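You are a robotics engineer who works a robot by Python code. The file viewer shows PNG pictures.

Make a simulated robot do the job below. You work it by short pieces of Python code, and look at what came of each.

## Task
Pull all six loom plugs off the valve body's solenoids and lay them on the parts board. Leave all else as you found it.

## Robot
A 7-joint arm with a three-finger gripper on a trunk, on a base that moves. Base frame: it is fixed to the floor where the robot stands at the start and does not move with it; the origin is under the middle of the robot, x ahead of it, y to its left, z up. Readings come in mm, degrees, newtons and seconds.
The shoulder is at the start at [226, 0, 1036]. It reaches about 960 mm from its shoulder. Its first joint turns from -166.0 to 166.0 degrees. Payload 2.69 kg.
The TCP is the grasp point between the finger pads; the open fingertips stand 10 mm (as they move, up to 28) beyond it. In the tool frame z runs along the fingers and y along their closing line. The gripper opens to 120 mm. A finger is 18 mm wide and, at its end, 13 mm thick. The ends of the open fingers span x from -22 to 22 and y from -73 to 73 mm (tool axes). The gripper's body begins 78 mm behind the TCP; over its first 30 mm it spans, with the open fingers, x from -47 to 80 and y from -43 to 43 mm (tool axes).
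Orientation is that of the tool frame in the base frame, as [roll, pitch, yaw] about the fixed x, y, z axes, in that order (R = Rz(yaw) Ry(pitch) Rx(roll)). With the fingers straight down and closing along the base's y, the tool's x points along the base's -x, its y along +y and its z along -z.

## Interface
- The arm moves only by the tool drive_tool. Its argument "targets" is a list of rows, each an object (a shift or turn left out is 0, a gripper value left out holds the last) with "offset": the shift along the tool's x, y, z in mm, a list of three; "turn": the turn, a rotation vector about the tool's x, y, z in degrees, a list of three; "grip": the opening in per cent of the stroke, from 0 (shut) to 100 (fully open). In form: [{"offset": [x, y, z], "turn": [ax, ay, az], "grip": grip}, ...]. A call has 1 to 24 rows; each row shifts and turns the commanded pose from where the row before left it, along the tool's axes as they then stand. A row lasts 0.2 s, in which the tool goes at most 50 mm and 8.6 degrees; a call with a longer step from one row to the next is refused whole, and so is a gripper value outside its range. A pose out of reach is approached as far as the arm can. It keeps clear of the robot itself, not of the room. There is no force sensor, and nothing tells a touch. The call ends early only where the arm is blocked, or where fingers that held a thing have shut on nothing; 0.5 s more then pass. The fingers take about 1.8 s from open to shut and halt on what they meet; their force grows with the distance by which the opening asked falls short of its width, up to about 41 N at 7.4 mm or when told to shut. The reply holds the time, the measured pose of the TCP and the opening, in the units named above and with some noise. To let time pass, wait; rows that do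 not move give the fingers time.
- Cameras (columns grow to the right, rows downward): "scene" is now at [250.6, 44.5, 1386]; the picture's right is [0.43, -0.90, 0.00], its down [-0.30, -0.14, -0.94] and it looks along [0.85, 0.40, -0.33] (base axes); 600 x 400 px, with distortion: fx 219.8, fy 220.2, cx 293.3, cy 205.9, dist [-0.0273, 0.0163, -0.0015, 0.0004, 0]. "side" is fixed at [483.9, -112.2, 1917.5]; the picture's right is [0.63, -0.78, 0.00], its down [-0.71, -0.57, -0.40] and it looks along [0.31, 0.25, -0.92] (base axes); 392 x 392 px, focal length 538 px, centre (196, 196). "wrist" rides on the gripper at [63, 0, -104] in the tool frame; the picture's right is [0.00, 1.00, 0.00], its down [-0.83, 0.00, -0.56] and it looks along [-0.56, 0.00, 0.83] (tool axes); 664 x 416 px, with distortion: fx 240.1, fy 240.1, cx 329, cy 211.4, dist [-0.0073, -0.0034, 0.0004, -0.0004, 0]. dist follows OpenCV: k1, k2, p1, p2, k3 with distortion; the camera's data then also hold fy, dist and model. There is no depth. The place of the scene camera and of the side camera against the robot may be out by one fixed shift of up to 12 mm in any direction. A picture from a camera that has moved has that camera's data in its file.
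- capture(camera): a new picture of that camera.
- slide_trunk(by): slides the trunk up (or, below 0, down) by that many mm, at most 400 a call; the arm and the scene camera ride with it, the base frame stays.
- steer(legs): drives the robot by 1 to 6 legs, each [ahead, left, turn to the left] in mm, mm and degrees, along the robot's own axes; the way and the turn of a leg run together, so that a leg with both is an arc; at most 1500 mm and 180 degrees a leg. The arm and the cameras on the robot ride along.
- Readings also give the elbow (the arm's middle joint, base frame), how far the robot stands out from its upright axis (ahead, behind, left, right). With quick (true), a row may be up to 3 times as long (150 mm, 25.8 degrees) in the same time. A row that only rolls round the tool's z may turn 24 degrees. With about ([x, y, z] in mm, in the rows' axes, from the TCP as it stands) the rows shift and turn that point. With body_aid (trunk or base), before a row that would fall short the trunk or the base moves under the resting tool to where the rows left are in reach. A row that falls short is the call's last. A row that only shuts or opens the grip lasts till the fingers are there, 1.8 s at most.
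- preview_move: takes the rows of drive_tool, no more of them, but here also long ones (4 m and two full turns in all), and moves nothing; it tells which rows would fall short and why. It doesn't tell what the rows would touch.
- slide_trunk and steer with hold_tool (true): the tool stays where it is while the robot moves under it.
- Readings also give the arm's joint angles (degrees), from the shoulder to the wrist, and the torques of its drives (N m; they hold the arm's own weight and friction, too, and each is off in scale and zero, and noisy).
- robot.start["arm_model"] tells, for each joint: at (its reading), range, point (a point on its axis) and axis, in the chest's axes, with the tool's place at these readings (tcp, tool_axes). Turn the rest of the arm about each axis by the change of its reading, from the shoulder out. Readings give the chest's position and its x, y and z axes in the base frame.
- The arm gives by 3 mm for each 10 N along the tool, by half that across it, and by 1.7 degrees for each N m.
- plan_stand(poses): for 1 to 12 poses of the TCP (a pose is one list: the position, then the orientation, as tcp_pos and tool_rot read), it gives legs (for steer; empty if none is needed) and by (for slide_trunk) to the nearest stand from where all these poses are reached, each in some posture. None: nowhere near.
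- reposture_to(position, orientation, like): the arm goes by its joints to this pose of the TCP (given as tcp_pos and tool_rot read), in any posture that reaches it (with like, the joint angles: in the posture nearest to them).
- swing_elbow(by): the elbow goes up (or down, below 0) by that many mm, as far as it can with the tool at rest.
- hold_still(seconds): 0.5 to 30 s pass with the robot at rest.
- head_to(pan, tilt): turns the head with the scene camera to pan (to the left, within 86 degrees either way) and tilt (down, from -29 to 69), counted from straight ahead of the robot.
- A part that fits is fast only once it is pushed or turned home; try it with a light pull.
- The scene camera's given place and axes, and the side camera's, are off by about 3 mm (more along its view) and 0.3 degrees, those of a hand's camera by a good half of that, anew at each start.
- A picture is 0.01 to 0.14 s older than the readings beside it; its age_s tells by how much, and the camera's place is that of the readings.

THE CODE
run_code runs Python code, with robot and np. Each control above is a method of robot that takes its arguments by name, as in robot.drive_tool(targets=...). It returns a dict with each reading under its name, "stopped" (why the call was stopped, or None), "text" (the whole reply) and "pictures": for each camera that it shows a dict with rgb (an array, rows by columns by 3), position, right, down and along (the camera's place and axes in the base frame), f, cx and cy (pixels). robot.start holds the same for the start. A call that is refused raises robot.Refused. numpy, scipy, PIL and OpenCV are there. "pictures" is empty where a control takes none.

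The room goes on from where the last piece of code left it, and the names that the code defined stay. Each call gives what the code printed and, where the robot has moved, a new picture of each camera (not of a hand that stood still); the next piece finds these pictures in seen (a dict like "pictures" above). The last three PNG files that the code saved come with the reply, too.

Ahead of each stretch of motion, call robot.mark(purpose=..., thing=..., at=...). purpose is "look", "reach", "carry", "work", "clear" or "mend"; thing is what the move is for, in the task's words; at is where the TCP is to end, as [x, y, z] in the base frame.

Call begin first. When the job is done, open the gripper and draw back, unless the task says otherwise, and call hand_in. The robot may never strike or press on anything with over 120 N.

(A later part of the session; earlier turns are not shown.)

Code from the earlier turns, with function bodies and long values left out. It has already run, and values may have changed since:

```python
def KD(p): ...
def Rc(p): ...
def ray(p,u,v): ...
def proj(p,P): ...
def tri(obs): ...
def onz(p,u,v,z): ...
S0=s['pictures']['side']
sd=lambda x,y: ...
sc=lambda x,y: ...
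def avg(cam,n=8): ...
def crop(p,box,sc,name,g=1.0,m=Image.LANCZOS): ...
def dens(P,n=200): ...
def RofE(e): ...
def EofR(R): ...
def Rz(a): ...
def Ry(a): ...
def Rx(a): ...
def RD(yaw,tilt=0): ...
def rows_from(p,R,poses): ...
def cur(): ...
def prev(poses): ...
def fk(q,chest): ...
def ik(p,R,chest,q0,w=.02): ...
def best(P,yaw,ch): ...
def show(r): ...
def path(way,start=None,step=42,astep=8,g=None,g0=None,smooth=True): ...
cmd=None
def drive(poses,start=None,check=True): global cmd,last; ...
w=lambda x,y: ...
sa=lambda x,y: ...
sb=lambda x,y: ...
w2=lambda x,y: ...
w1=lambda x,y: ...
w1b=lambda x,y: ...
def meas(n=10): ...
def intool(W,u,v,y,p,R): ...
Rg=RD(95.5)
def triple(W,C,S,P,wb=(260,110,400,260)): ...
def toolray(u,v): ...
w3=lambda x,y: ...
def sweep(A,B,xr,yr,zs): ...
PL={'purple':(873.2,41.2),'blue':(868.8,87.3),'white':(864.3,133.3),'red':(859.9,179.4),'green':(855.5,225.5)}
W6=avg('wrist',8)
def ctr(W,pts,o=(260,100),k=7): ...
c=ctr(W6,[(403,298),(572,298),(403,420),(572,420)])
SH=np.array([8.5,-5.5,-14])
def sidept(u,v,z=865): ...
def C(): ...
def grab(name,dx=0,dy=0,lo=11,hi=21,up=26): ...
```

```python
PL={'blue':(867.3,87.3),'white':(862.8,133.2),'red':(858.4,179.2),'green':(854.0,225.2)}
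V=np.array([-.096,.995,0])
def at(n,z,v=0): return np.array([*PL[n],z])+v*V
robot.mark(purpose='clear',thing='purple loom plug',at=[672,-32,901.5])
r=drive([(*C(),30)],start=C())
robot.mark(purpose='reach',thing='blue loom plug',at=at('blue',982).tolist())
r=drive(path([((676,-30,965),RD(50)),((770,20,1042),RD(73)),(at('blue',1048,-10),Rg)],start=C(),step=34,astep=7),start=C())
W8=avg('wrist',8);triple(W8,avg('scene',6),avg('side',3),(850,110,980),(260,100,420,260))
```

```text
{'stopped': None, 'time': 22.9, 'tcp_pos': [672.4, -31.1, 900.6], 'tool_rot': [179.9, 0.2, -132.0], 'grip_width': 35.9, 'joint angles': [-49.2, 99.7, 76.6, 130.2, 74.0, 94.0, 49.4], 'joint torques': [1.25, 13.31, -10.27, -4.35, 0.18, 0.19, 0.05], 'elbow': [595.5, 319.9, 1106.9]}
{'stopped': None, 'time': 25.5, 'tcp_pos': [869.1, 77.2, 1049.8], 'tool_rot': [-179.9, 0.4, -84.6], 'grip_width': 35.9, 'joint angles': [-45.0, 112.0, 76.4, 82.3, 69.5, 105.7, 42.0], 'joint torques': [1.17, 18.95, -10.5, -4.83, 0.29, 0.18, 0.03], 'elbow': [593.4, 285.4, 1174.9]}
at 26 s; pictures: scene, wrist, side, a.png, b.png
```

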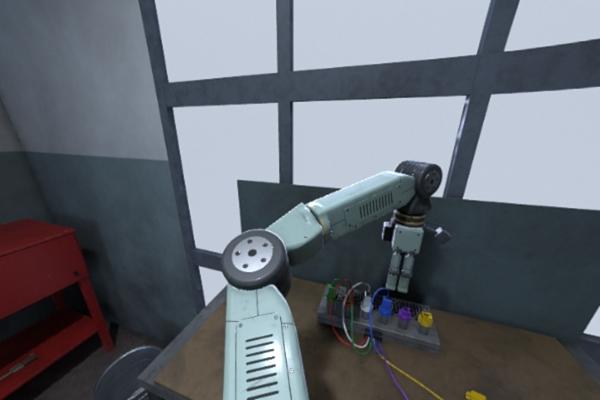

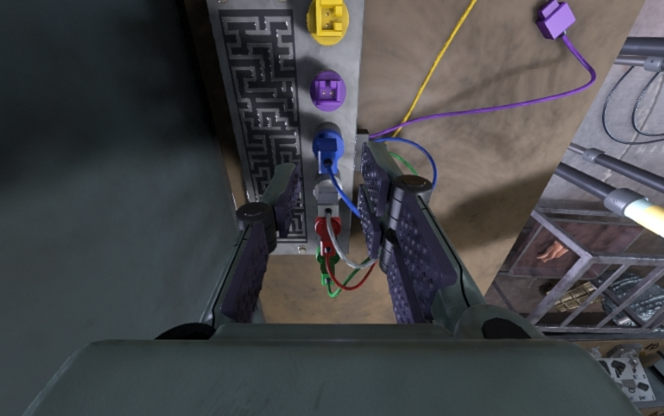

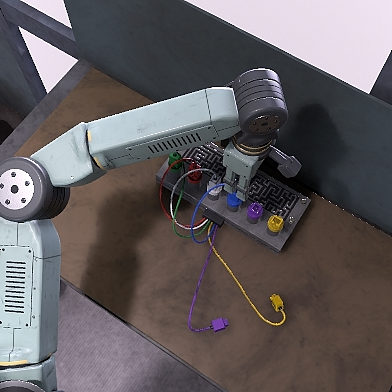

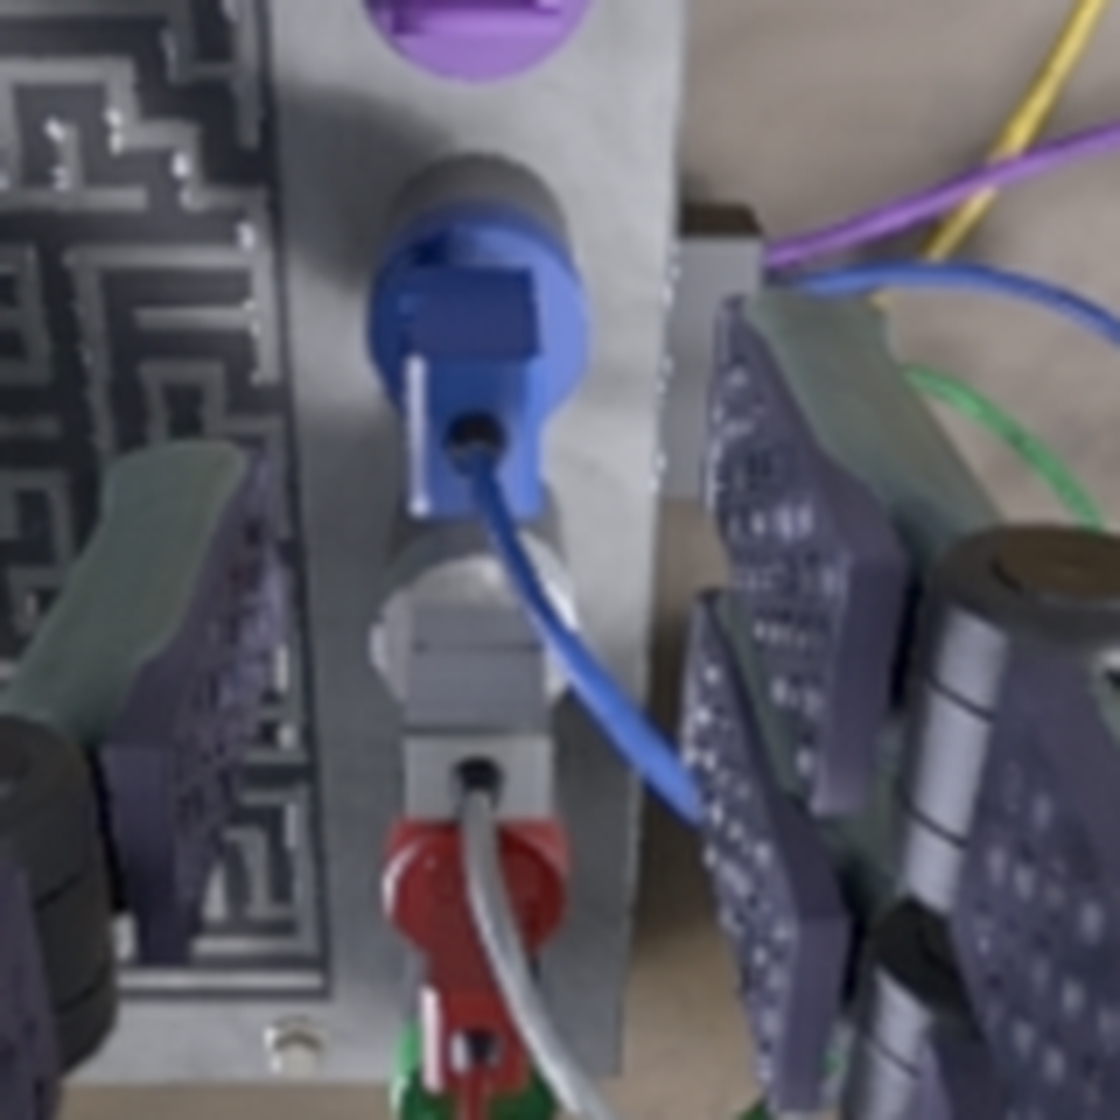

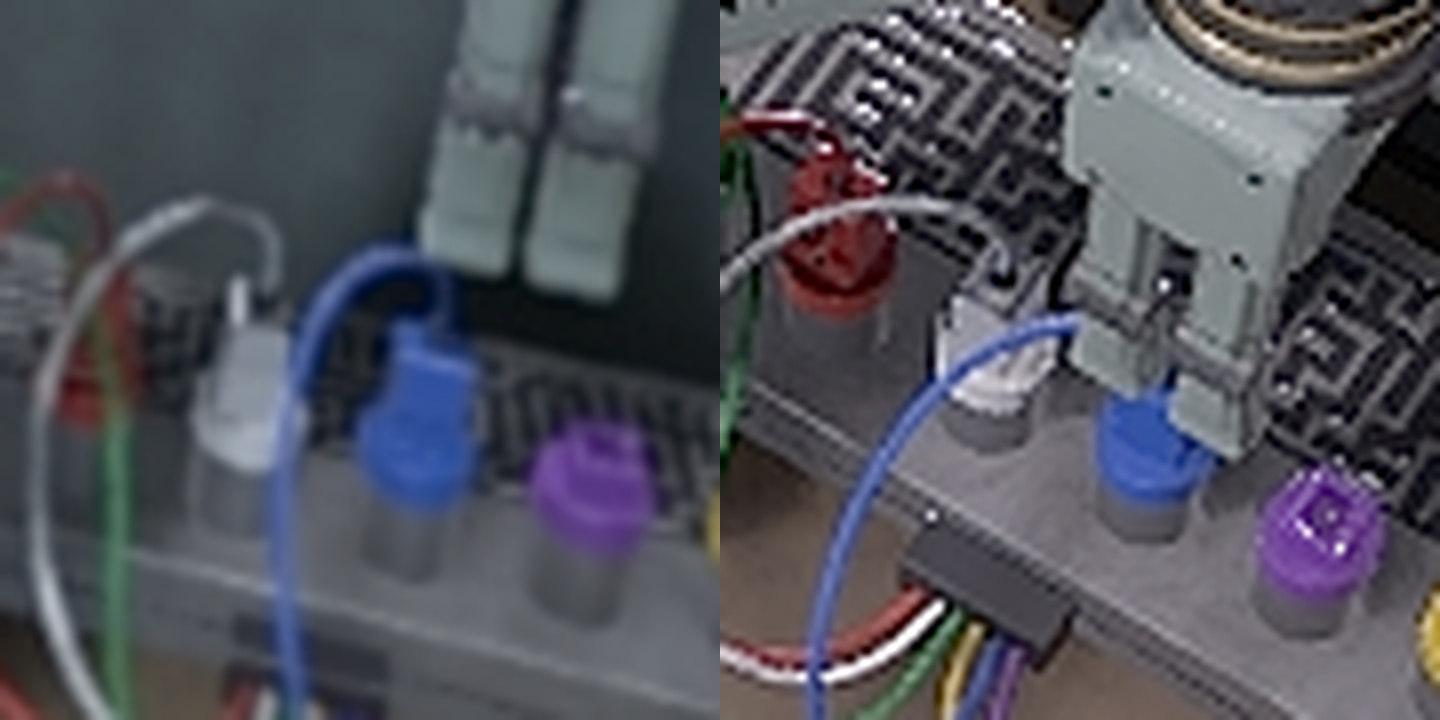

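```python
print(ctr(W8,[(410,357),(540,357),(410,517),(540,517)]),ctr(W8,[(405,735),(552,735),(405,820),(552,820)]),ctr(W8,[(424,990),(528,990),(424,1088),(528,1088)]))
print([sidept(*q) for q in[(205,265),(190,322),(219,323)]])
PL['blue']=(867.7,87.5)
r=drive(path([(at('blue',1015,-10),Rg),(at('blue',982),Rg)],start=C(),step=17,g=25,g0=30),start=C())
W9=avg('wrist',8);triple(W9,avg('scene',6),avg('side',3),(850,100,980))
```

```text
[868.2  89.5 973.5] [863.3 135.8 973.5] [859.3 181.4 973.5]
[array([742.1,  59.6, 865. ]), array([635.9,  12.1, 865. ]), array([669. , -32.3, 865. ])]
{'stopped': None, 'time': 27.0, 'tcp_pos': [868.7, 87.6, 983.3], 'tool_rot': [-179.7, 0.1, -84.6], 'grip_width': 29.2, 'joint angles': [-48.3, 106.9, 79.5, 89.2, 73.3, 100.1, 40.7], 'joint torques': [1.28, 18.51, -11.06, -4.08, 0.25, 0.1, 0.12], 'elbow': [589.5, 308.6, 1145.3]}
at 27 s; pictures: scene, wrist, side, a.png, b.png
```

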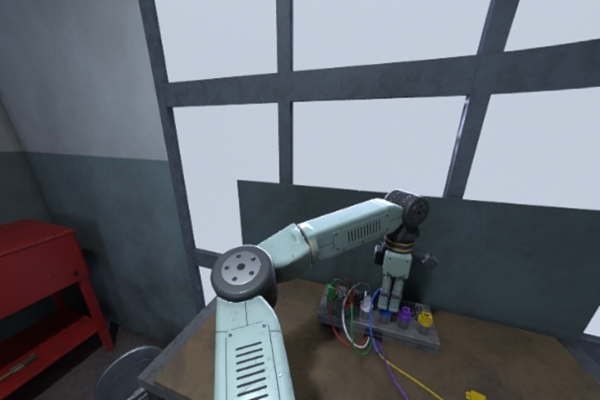

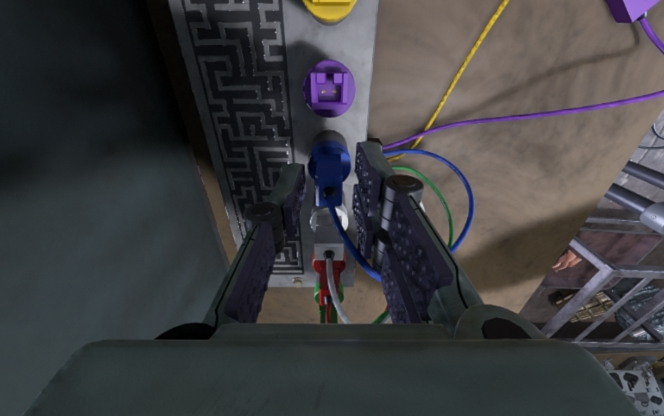

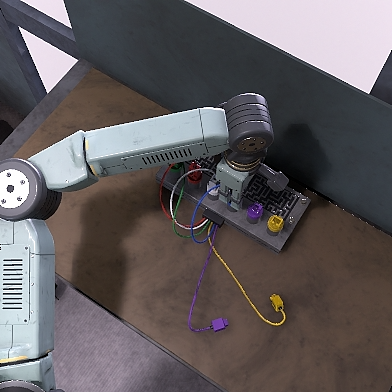

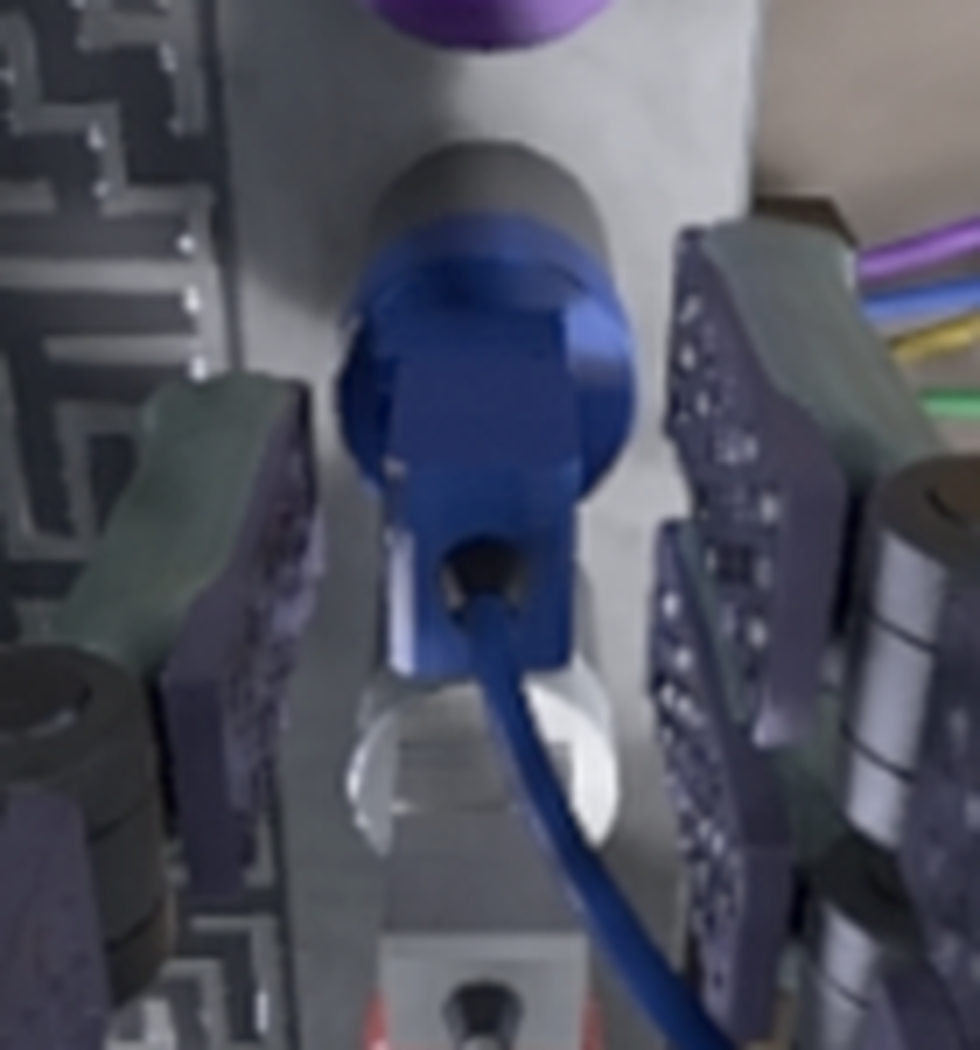

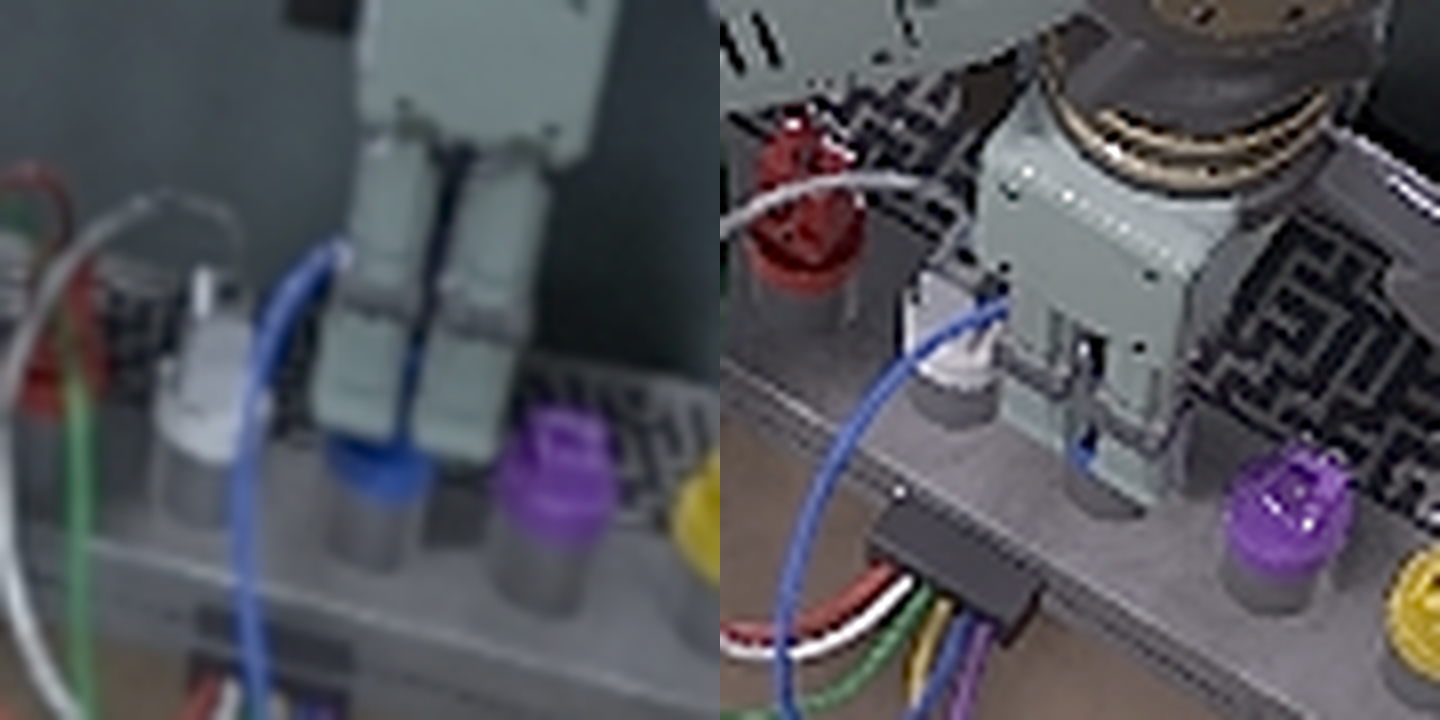

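```python
grab('blue')
```

```text
{'stopped': None, 'time': 27.9, 'tcp_pos': [869.2, 88.1, 983.8], 'tool_rot': [-179.9, 0.3, -84.7], 'grip_width': 15.3, 'joint angles': [-48.1, 107.0, 79.7, 88.8, 73.3, 100.4, 40.9], 'joint torques': [1.57, 18.61, -11.48, -4.64, 0.42, 0.04, 0.09], 'elbow': [591.0, 306.5, 1147.1]}
{'stopped': None, 'time': 29.1, 'tcp_pos': [868.0, 86.9, 1011.7], 'tool_rot': [-179.8, 0.3, -84.7], 'grip_width': 15.3, 'joint angles': [-47.5, 108.9, 78.1, 86.6, 71.7, 102.4, 41.5], 'joint torques': [1.64, 18.96, -11.15, -4.69, 0.1, 0.33, 0.13], 'elbow': [591.7, 300.5, 1159.7]}
at 29 s; pictures: scene, wrist, side, c.png, a.png, b.png
```

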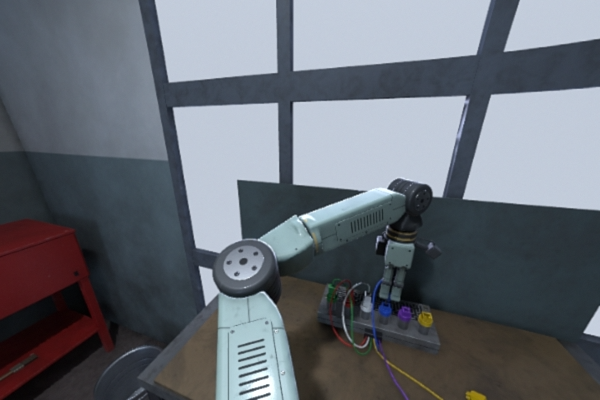

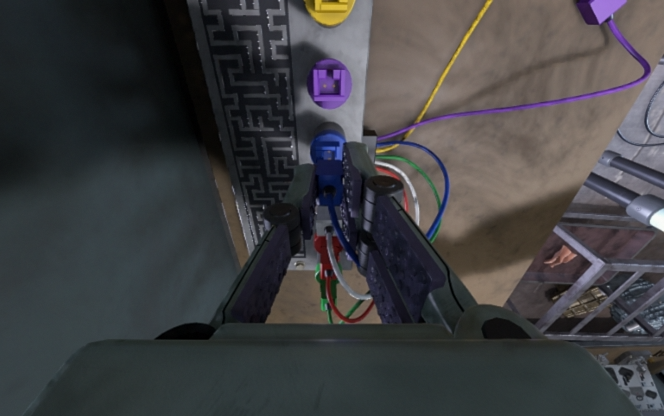

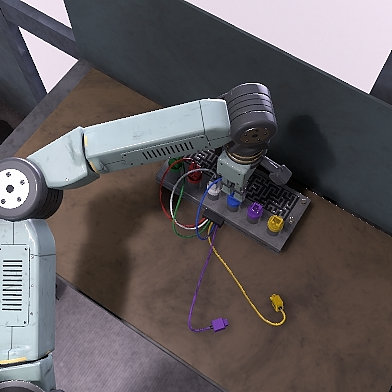

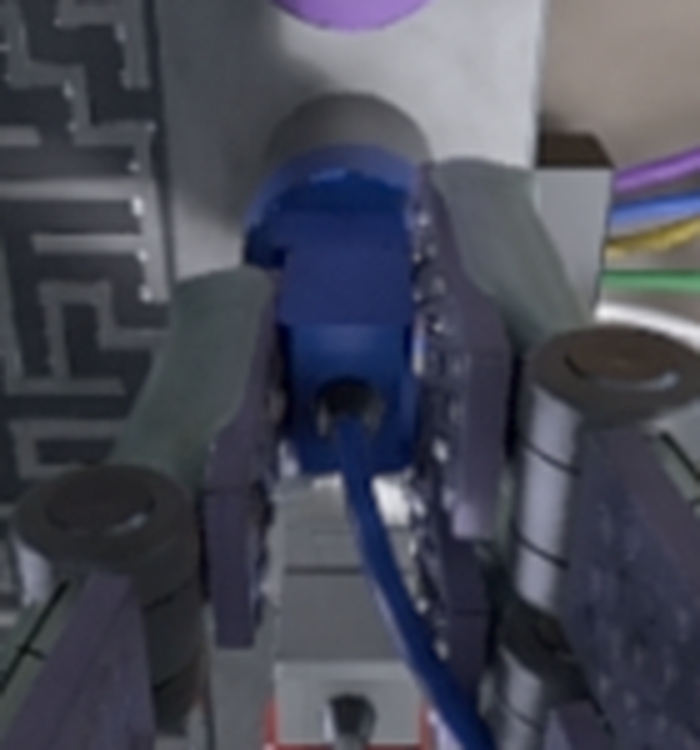

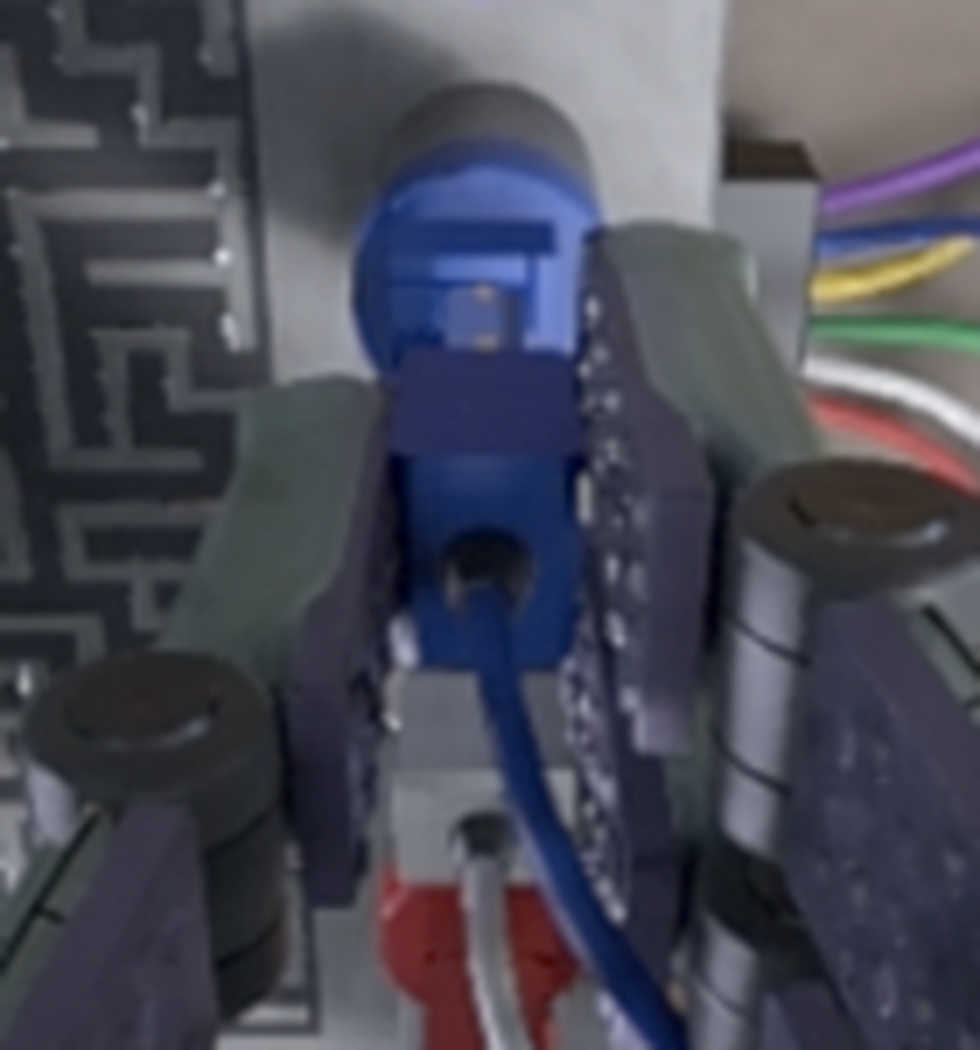

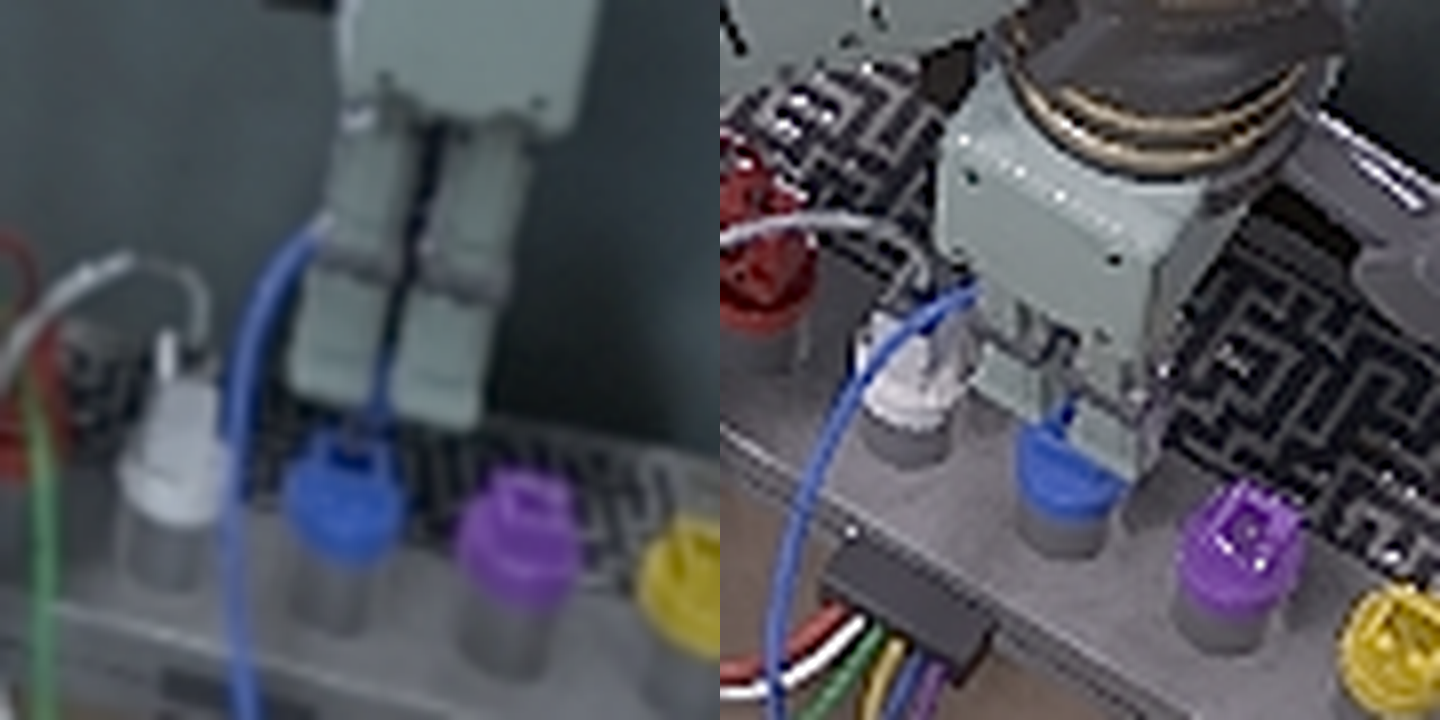

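```python
robot.mark(purpose='carry',thing='blue loom plug',at=[634,72,901.5])
r=drive(path([((800,76,1006),RD(78)),((675,72,960),RD(45)),((634,72,915),RD(35)),((634,72,901.5),RD(35))],start=C(),step=28,astep=7),start=C())
crop(avg('wrist',4),(200,80,460,340),4,'a.png',.7)
```

```text
{'stopped': None, 'time': 31.7, 'tcp_pos': [633.2, 73.8, 904.7], 'tool_rot': [179.9, 0.0, -145.0], 'grip_width': 15.3, 'joint angles': [-70.4, 96.3, 71.7, 139.6, 71.8, 96.9, 73.7], 'joint torques': [1.29, 12.69, -9.26, -4.49, 0.22, 0.17, 0.04], 'elbow': [486.9, 397.8, 1086.4]}
at 32 s; pictures: scene, wrist, side, a.png
```

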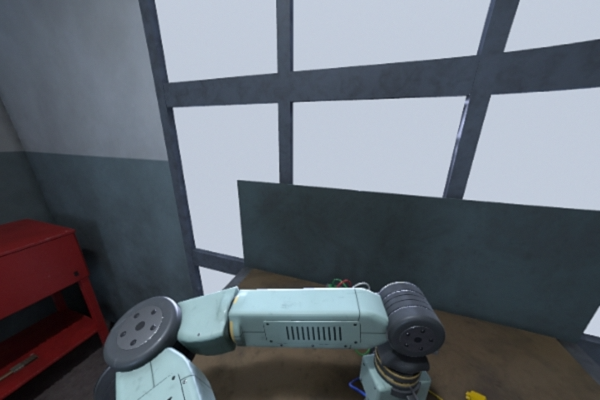

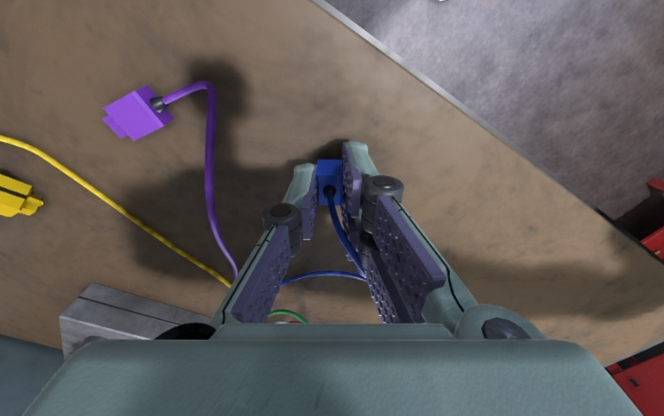

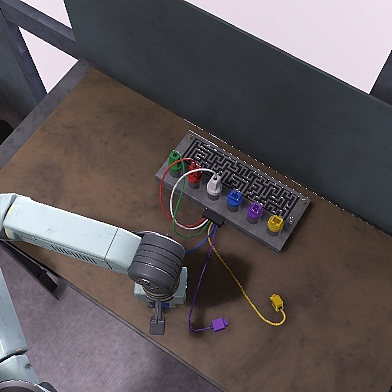

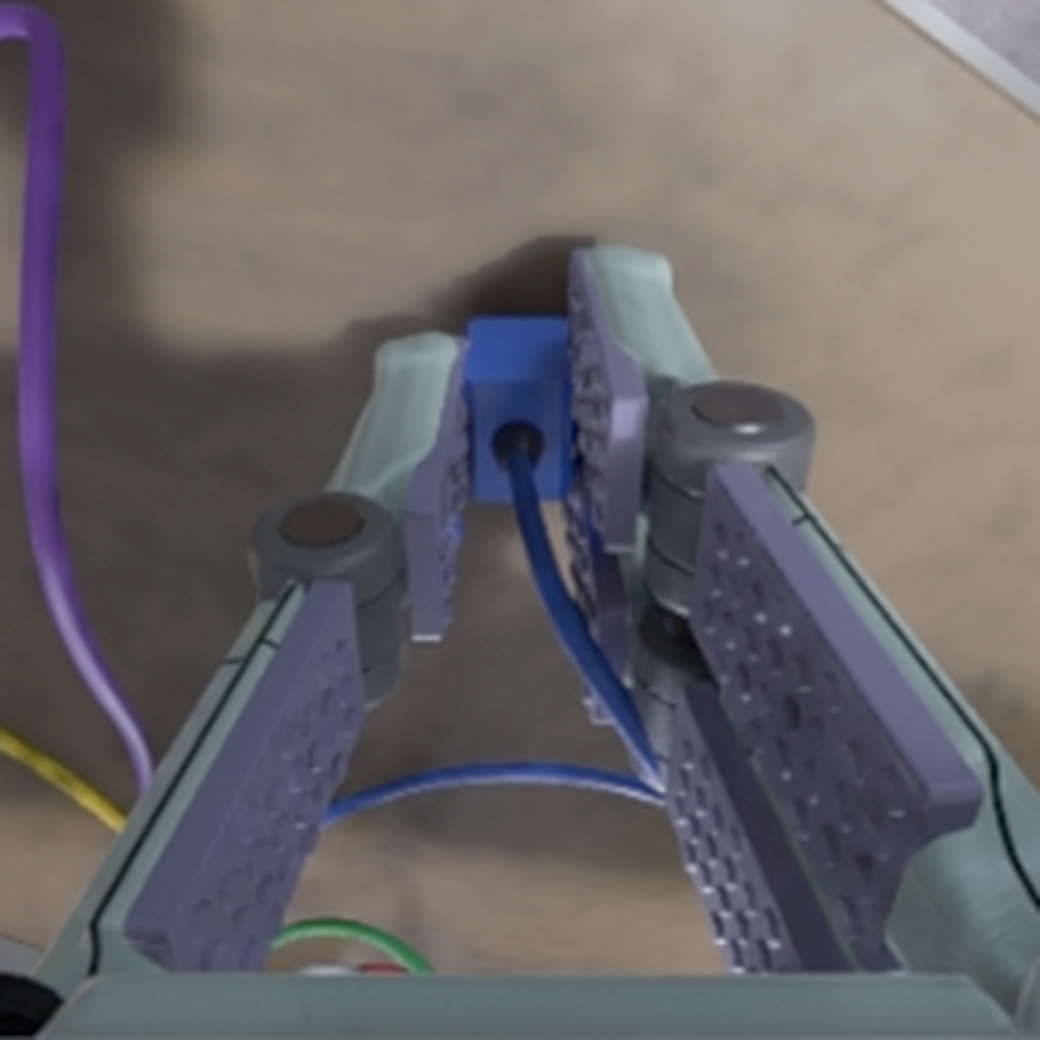

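```python
PL.update({'white':(863.0,133.7),'red':(858.6,179.7),'green':(854.2,225.7)})
robot.mark(purpose='clear',thing='blue loom plug',at=[634,72,901.5])
r=drive([(*C(),30)],start=C())
robot.mark(purpose='reach',thing='white loom plug',at=at('white',982).tolist())
r=drive(path([((637,71,970),RD(38)),((745,90,1044),RD(66)),(at('white',1046,-4),Rg)],start=C(),step=34,astep=7),start=C())
W8=avg('wrist',8);triple(W8,avg('scene',6),avg('side',3),(850,150,980),(260,100,420,260))
```

```text
{'stopped': None, 'time': 32.5, 'tcp_pos': [633.4, 73.7, 904.5], 'tool_rot': [179.9, 0.0, -144.9], 'grip_width': 35.9, 'joint angles': [-70.4, 96.3, 71.7, 139.4, 71.9, 96.9, 73.8], 'joint torques': [1.54, 12.32, -9.48, -4.61, 0.18, 0.2, 0.07], 'elbow': [486.3, 401.4, 1083.5]}
{'stopped': None, 'time': 35.4, 'tcp_pos': [864.5, 128.5, 1048.9], 'tool_rot': [-179.9, 0.3, -84.7], 'grip_width': 35.9, 'joint angles': [-51.9, 115.6, 80.6, 83.0, 65.4, 101.6, 49.0], 'joint torques': [1.04, 18.27, -10.53, -5.7, 0.31, 0.11, 0.03], 'elbow': [557.9, 308.6, 1199.6]}
at 35 s; pictures: scene, wrist, side, a.png, b.png
```

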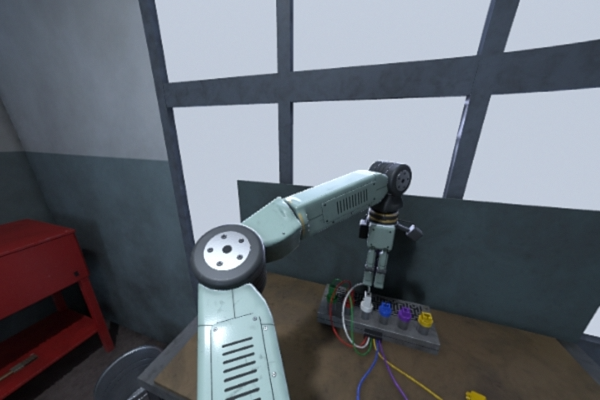

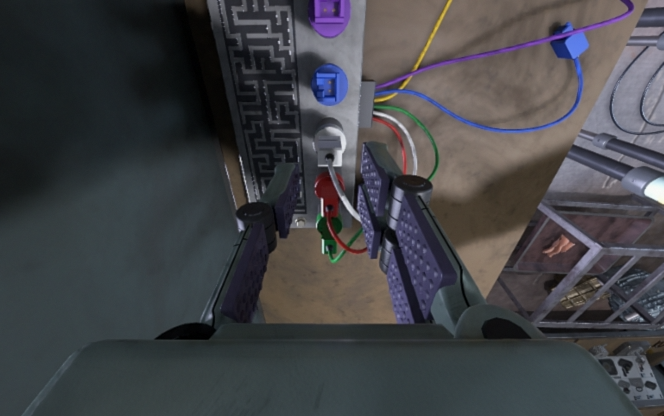

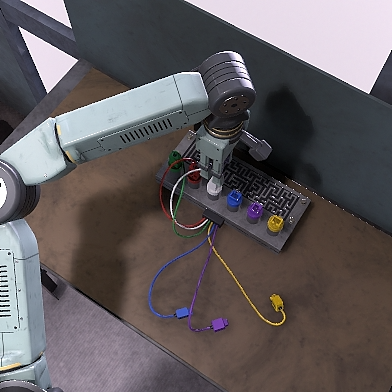

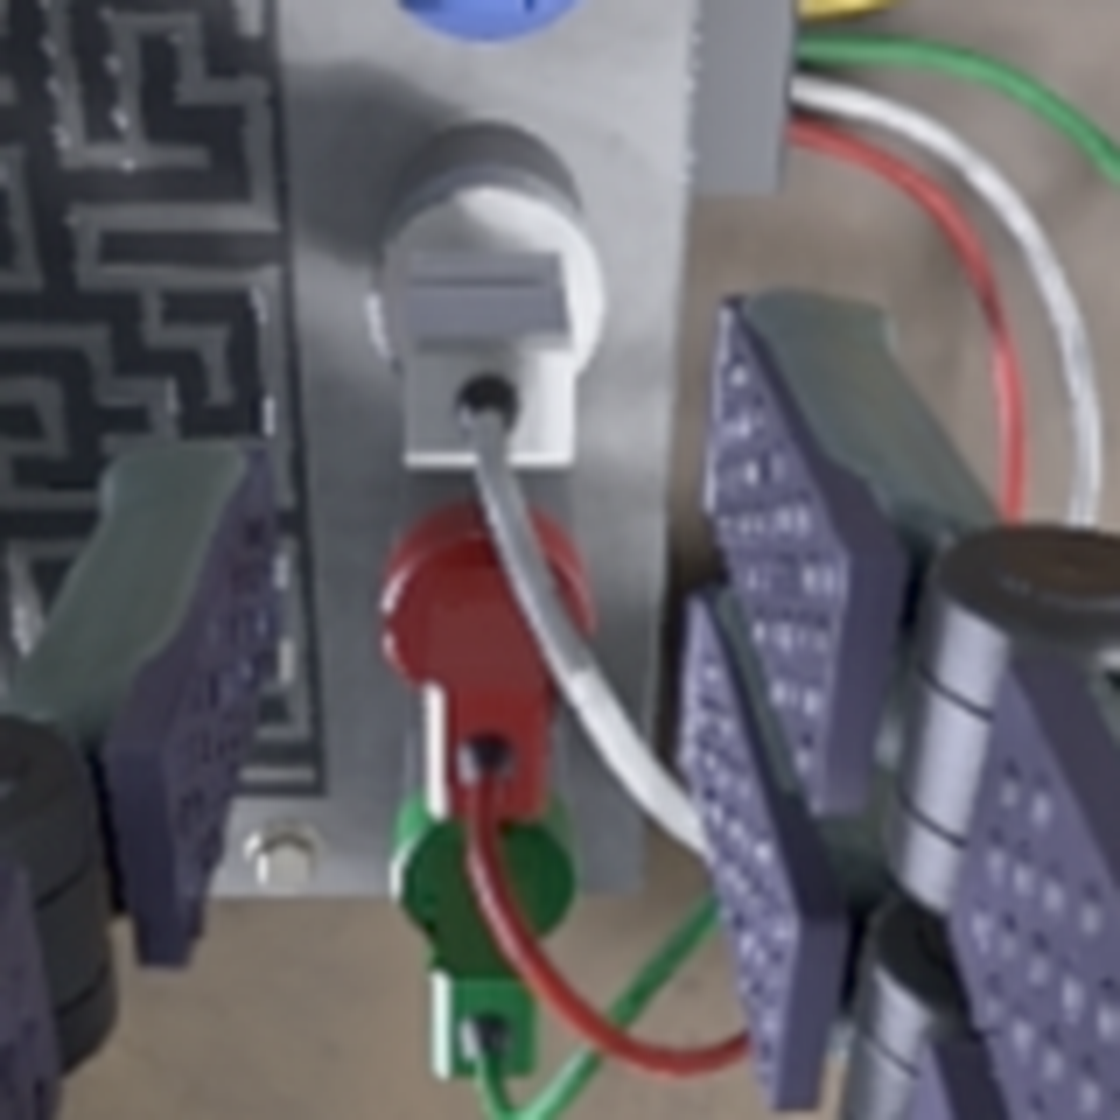

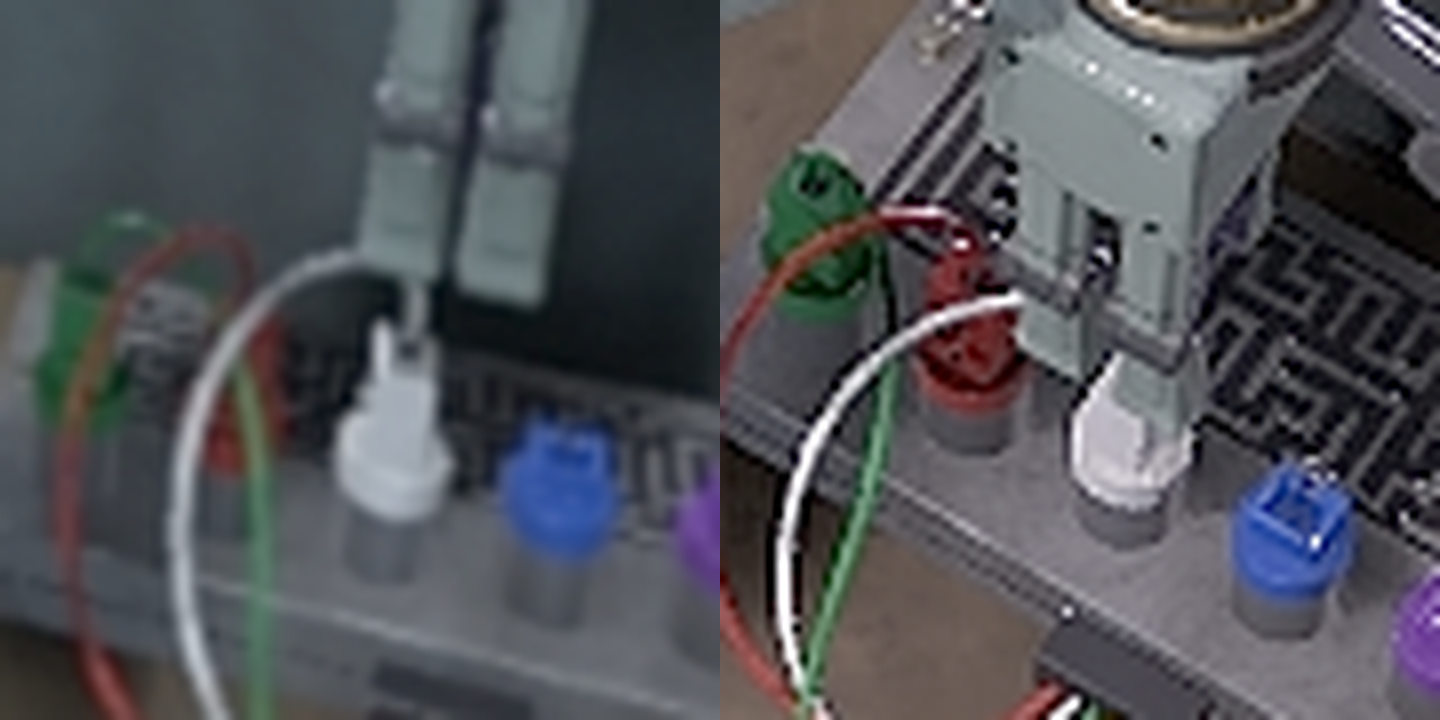

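```python
print(ctr(W8,[(407,347),(574,347),(407,467),(574,467)]),ctr(W8,[(424,684),(549,684),(424,817),(549,817)]),ctr(W8,[(433,977),(535,977),(433,1078),(535,1078)]))
print([sidept(*q) for q in[(182,313),(149,297),(160,272),(185,254)]])
r=drive(path([(at('white',1015,-4),Rg),(at('white',982),Rg)],start=C(),step=17),start=C())
W9=avg('wrist',8);triple(W9,avg('scene',6),avg('side',3),(850,150,980))
```

```text
[863.6 136.2 973.5] [859.7 181.5 973.5] [855.6 227.8 973.5]
[array([639.6,  34.9, 865. ]), array([623.4, 104.6, 865. ]), array([675. , 120.3, 865. ]), array([734.9, 105.1, 865. ])]
{'stopped': None, 'time': 36.8, 'tcp_pos': [863.7, 135.0, 983.5], 'tool_rot': [-179.8, 0.3, -84.9], 'grip_width': 35.9, 'joint angles': [-54.0, 111.0, 83.8, 89.6, 69.3, 96.0, 47.0], 'joint torques': [1.99, 18.52, -11.32, -5.12, 0.1, 0.2, 0.13], 'elbow': [562.0, 326.8, 1169.3]}
at 37 s; pictures: scene, wrist, side, a.png, b.png
```

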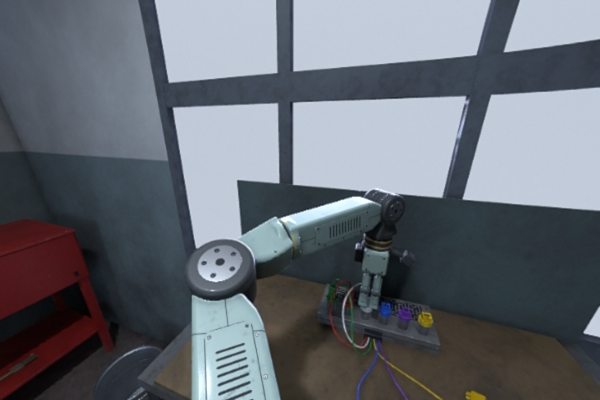

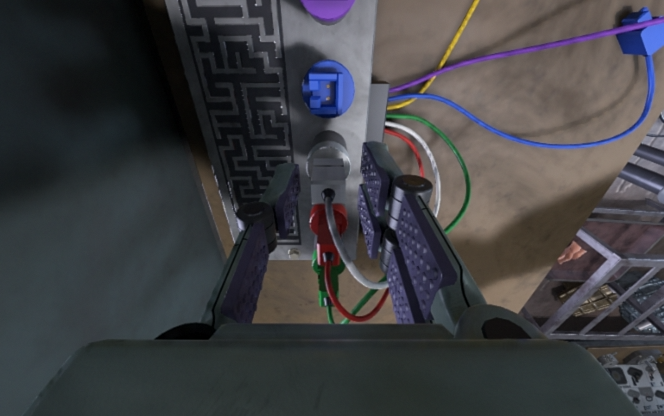

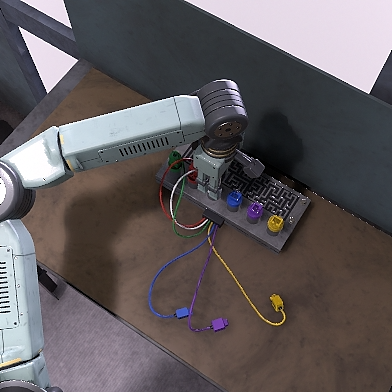

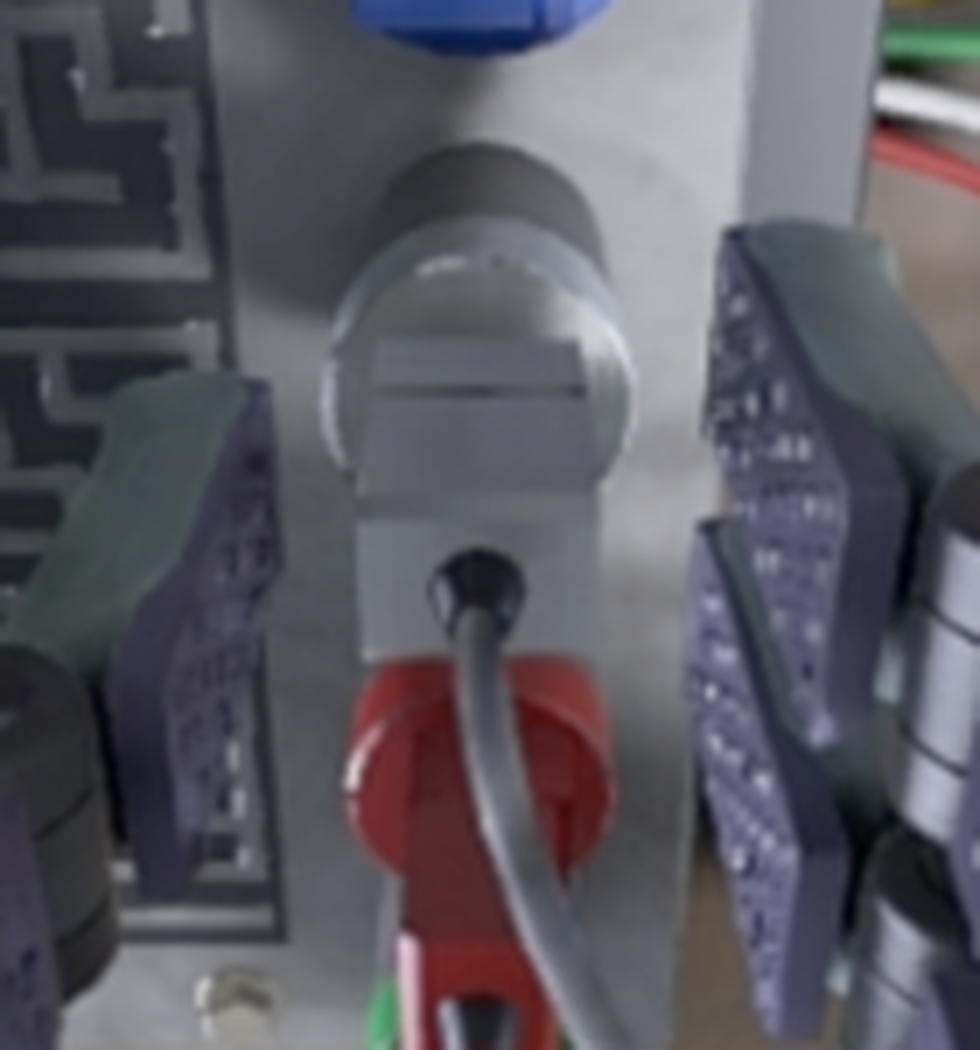

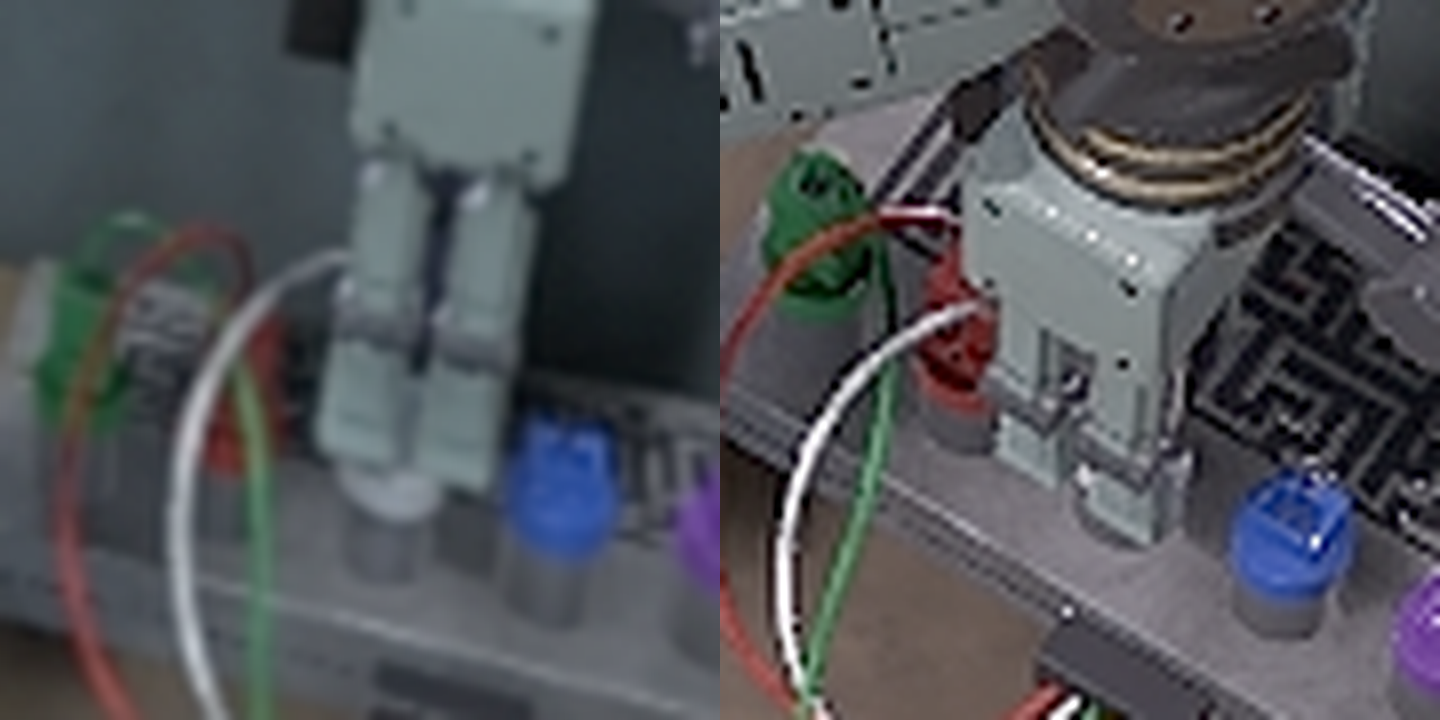

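```python
grab('white',-1.7,-.8,up=30)
```

```text
{'stopped': None, 'time': 37.4, 'tcp_pos': [864.5, 135.5, 983.7], 'tool_rot': [-179.8, 0.3, -84.9], 'grip_width': 19.3, 'joint angles': [-54.2, 111.0, 83.8, 89.5, 69.3, 96.1, 47.3], 'joint torques': [1.89, 18.3, -11.14, -5.04, -0.04, 0.33, 0.08], 'elbow': [561.7, 325.3, 1167.6]}
{'stopped': None, 'time': 38.9, 'tcp_pos': [864.8, 135.1, 1014.5], 'tool_rot': [-179.8, 0.3, -84.9], 'grip_width': 19.3, 'joint angles': [-53.4, 113.1, 81.9, 86.6, 67.5, 98.8, 48.3], 'joint torques': [1.52, 17.69, -10.82, -5.28, 0.2, 0.2, 0.1], 'elbow': [562.2, 317.8, 1181.7]}
at 39 s; pictures: scene, wrist, side, c.png, a.png, b.png
```

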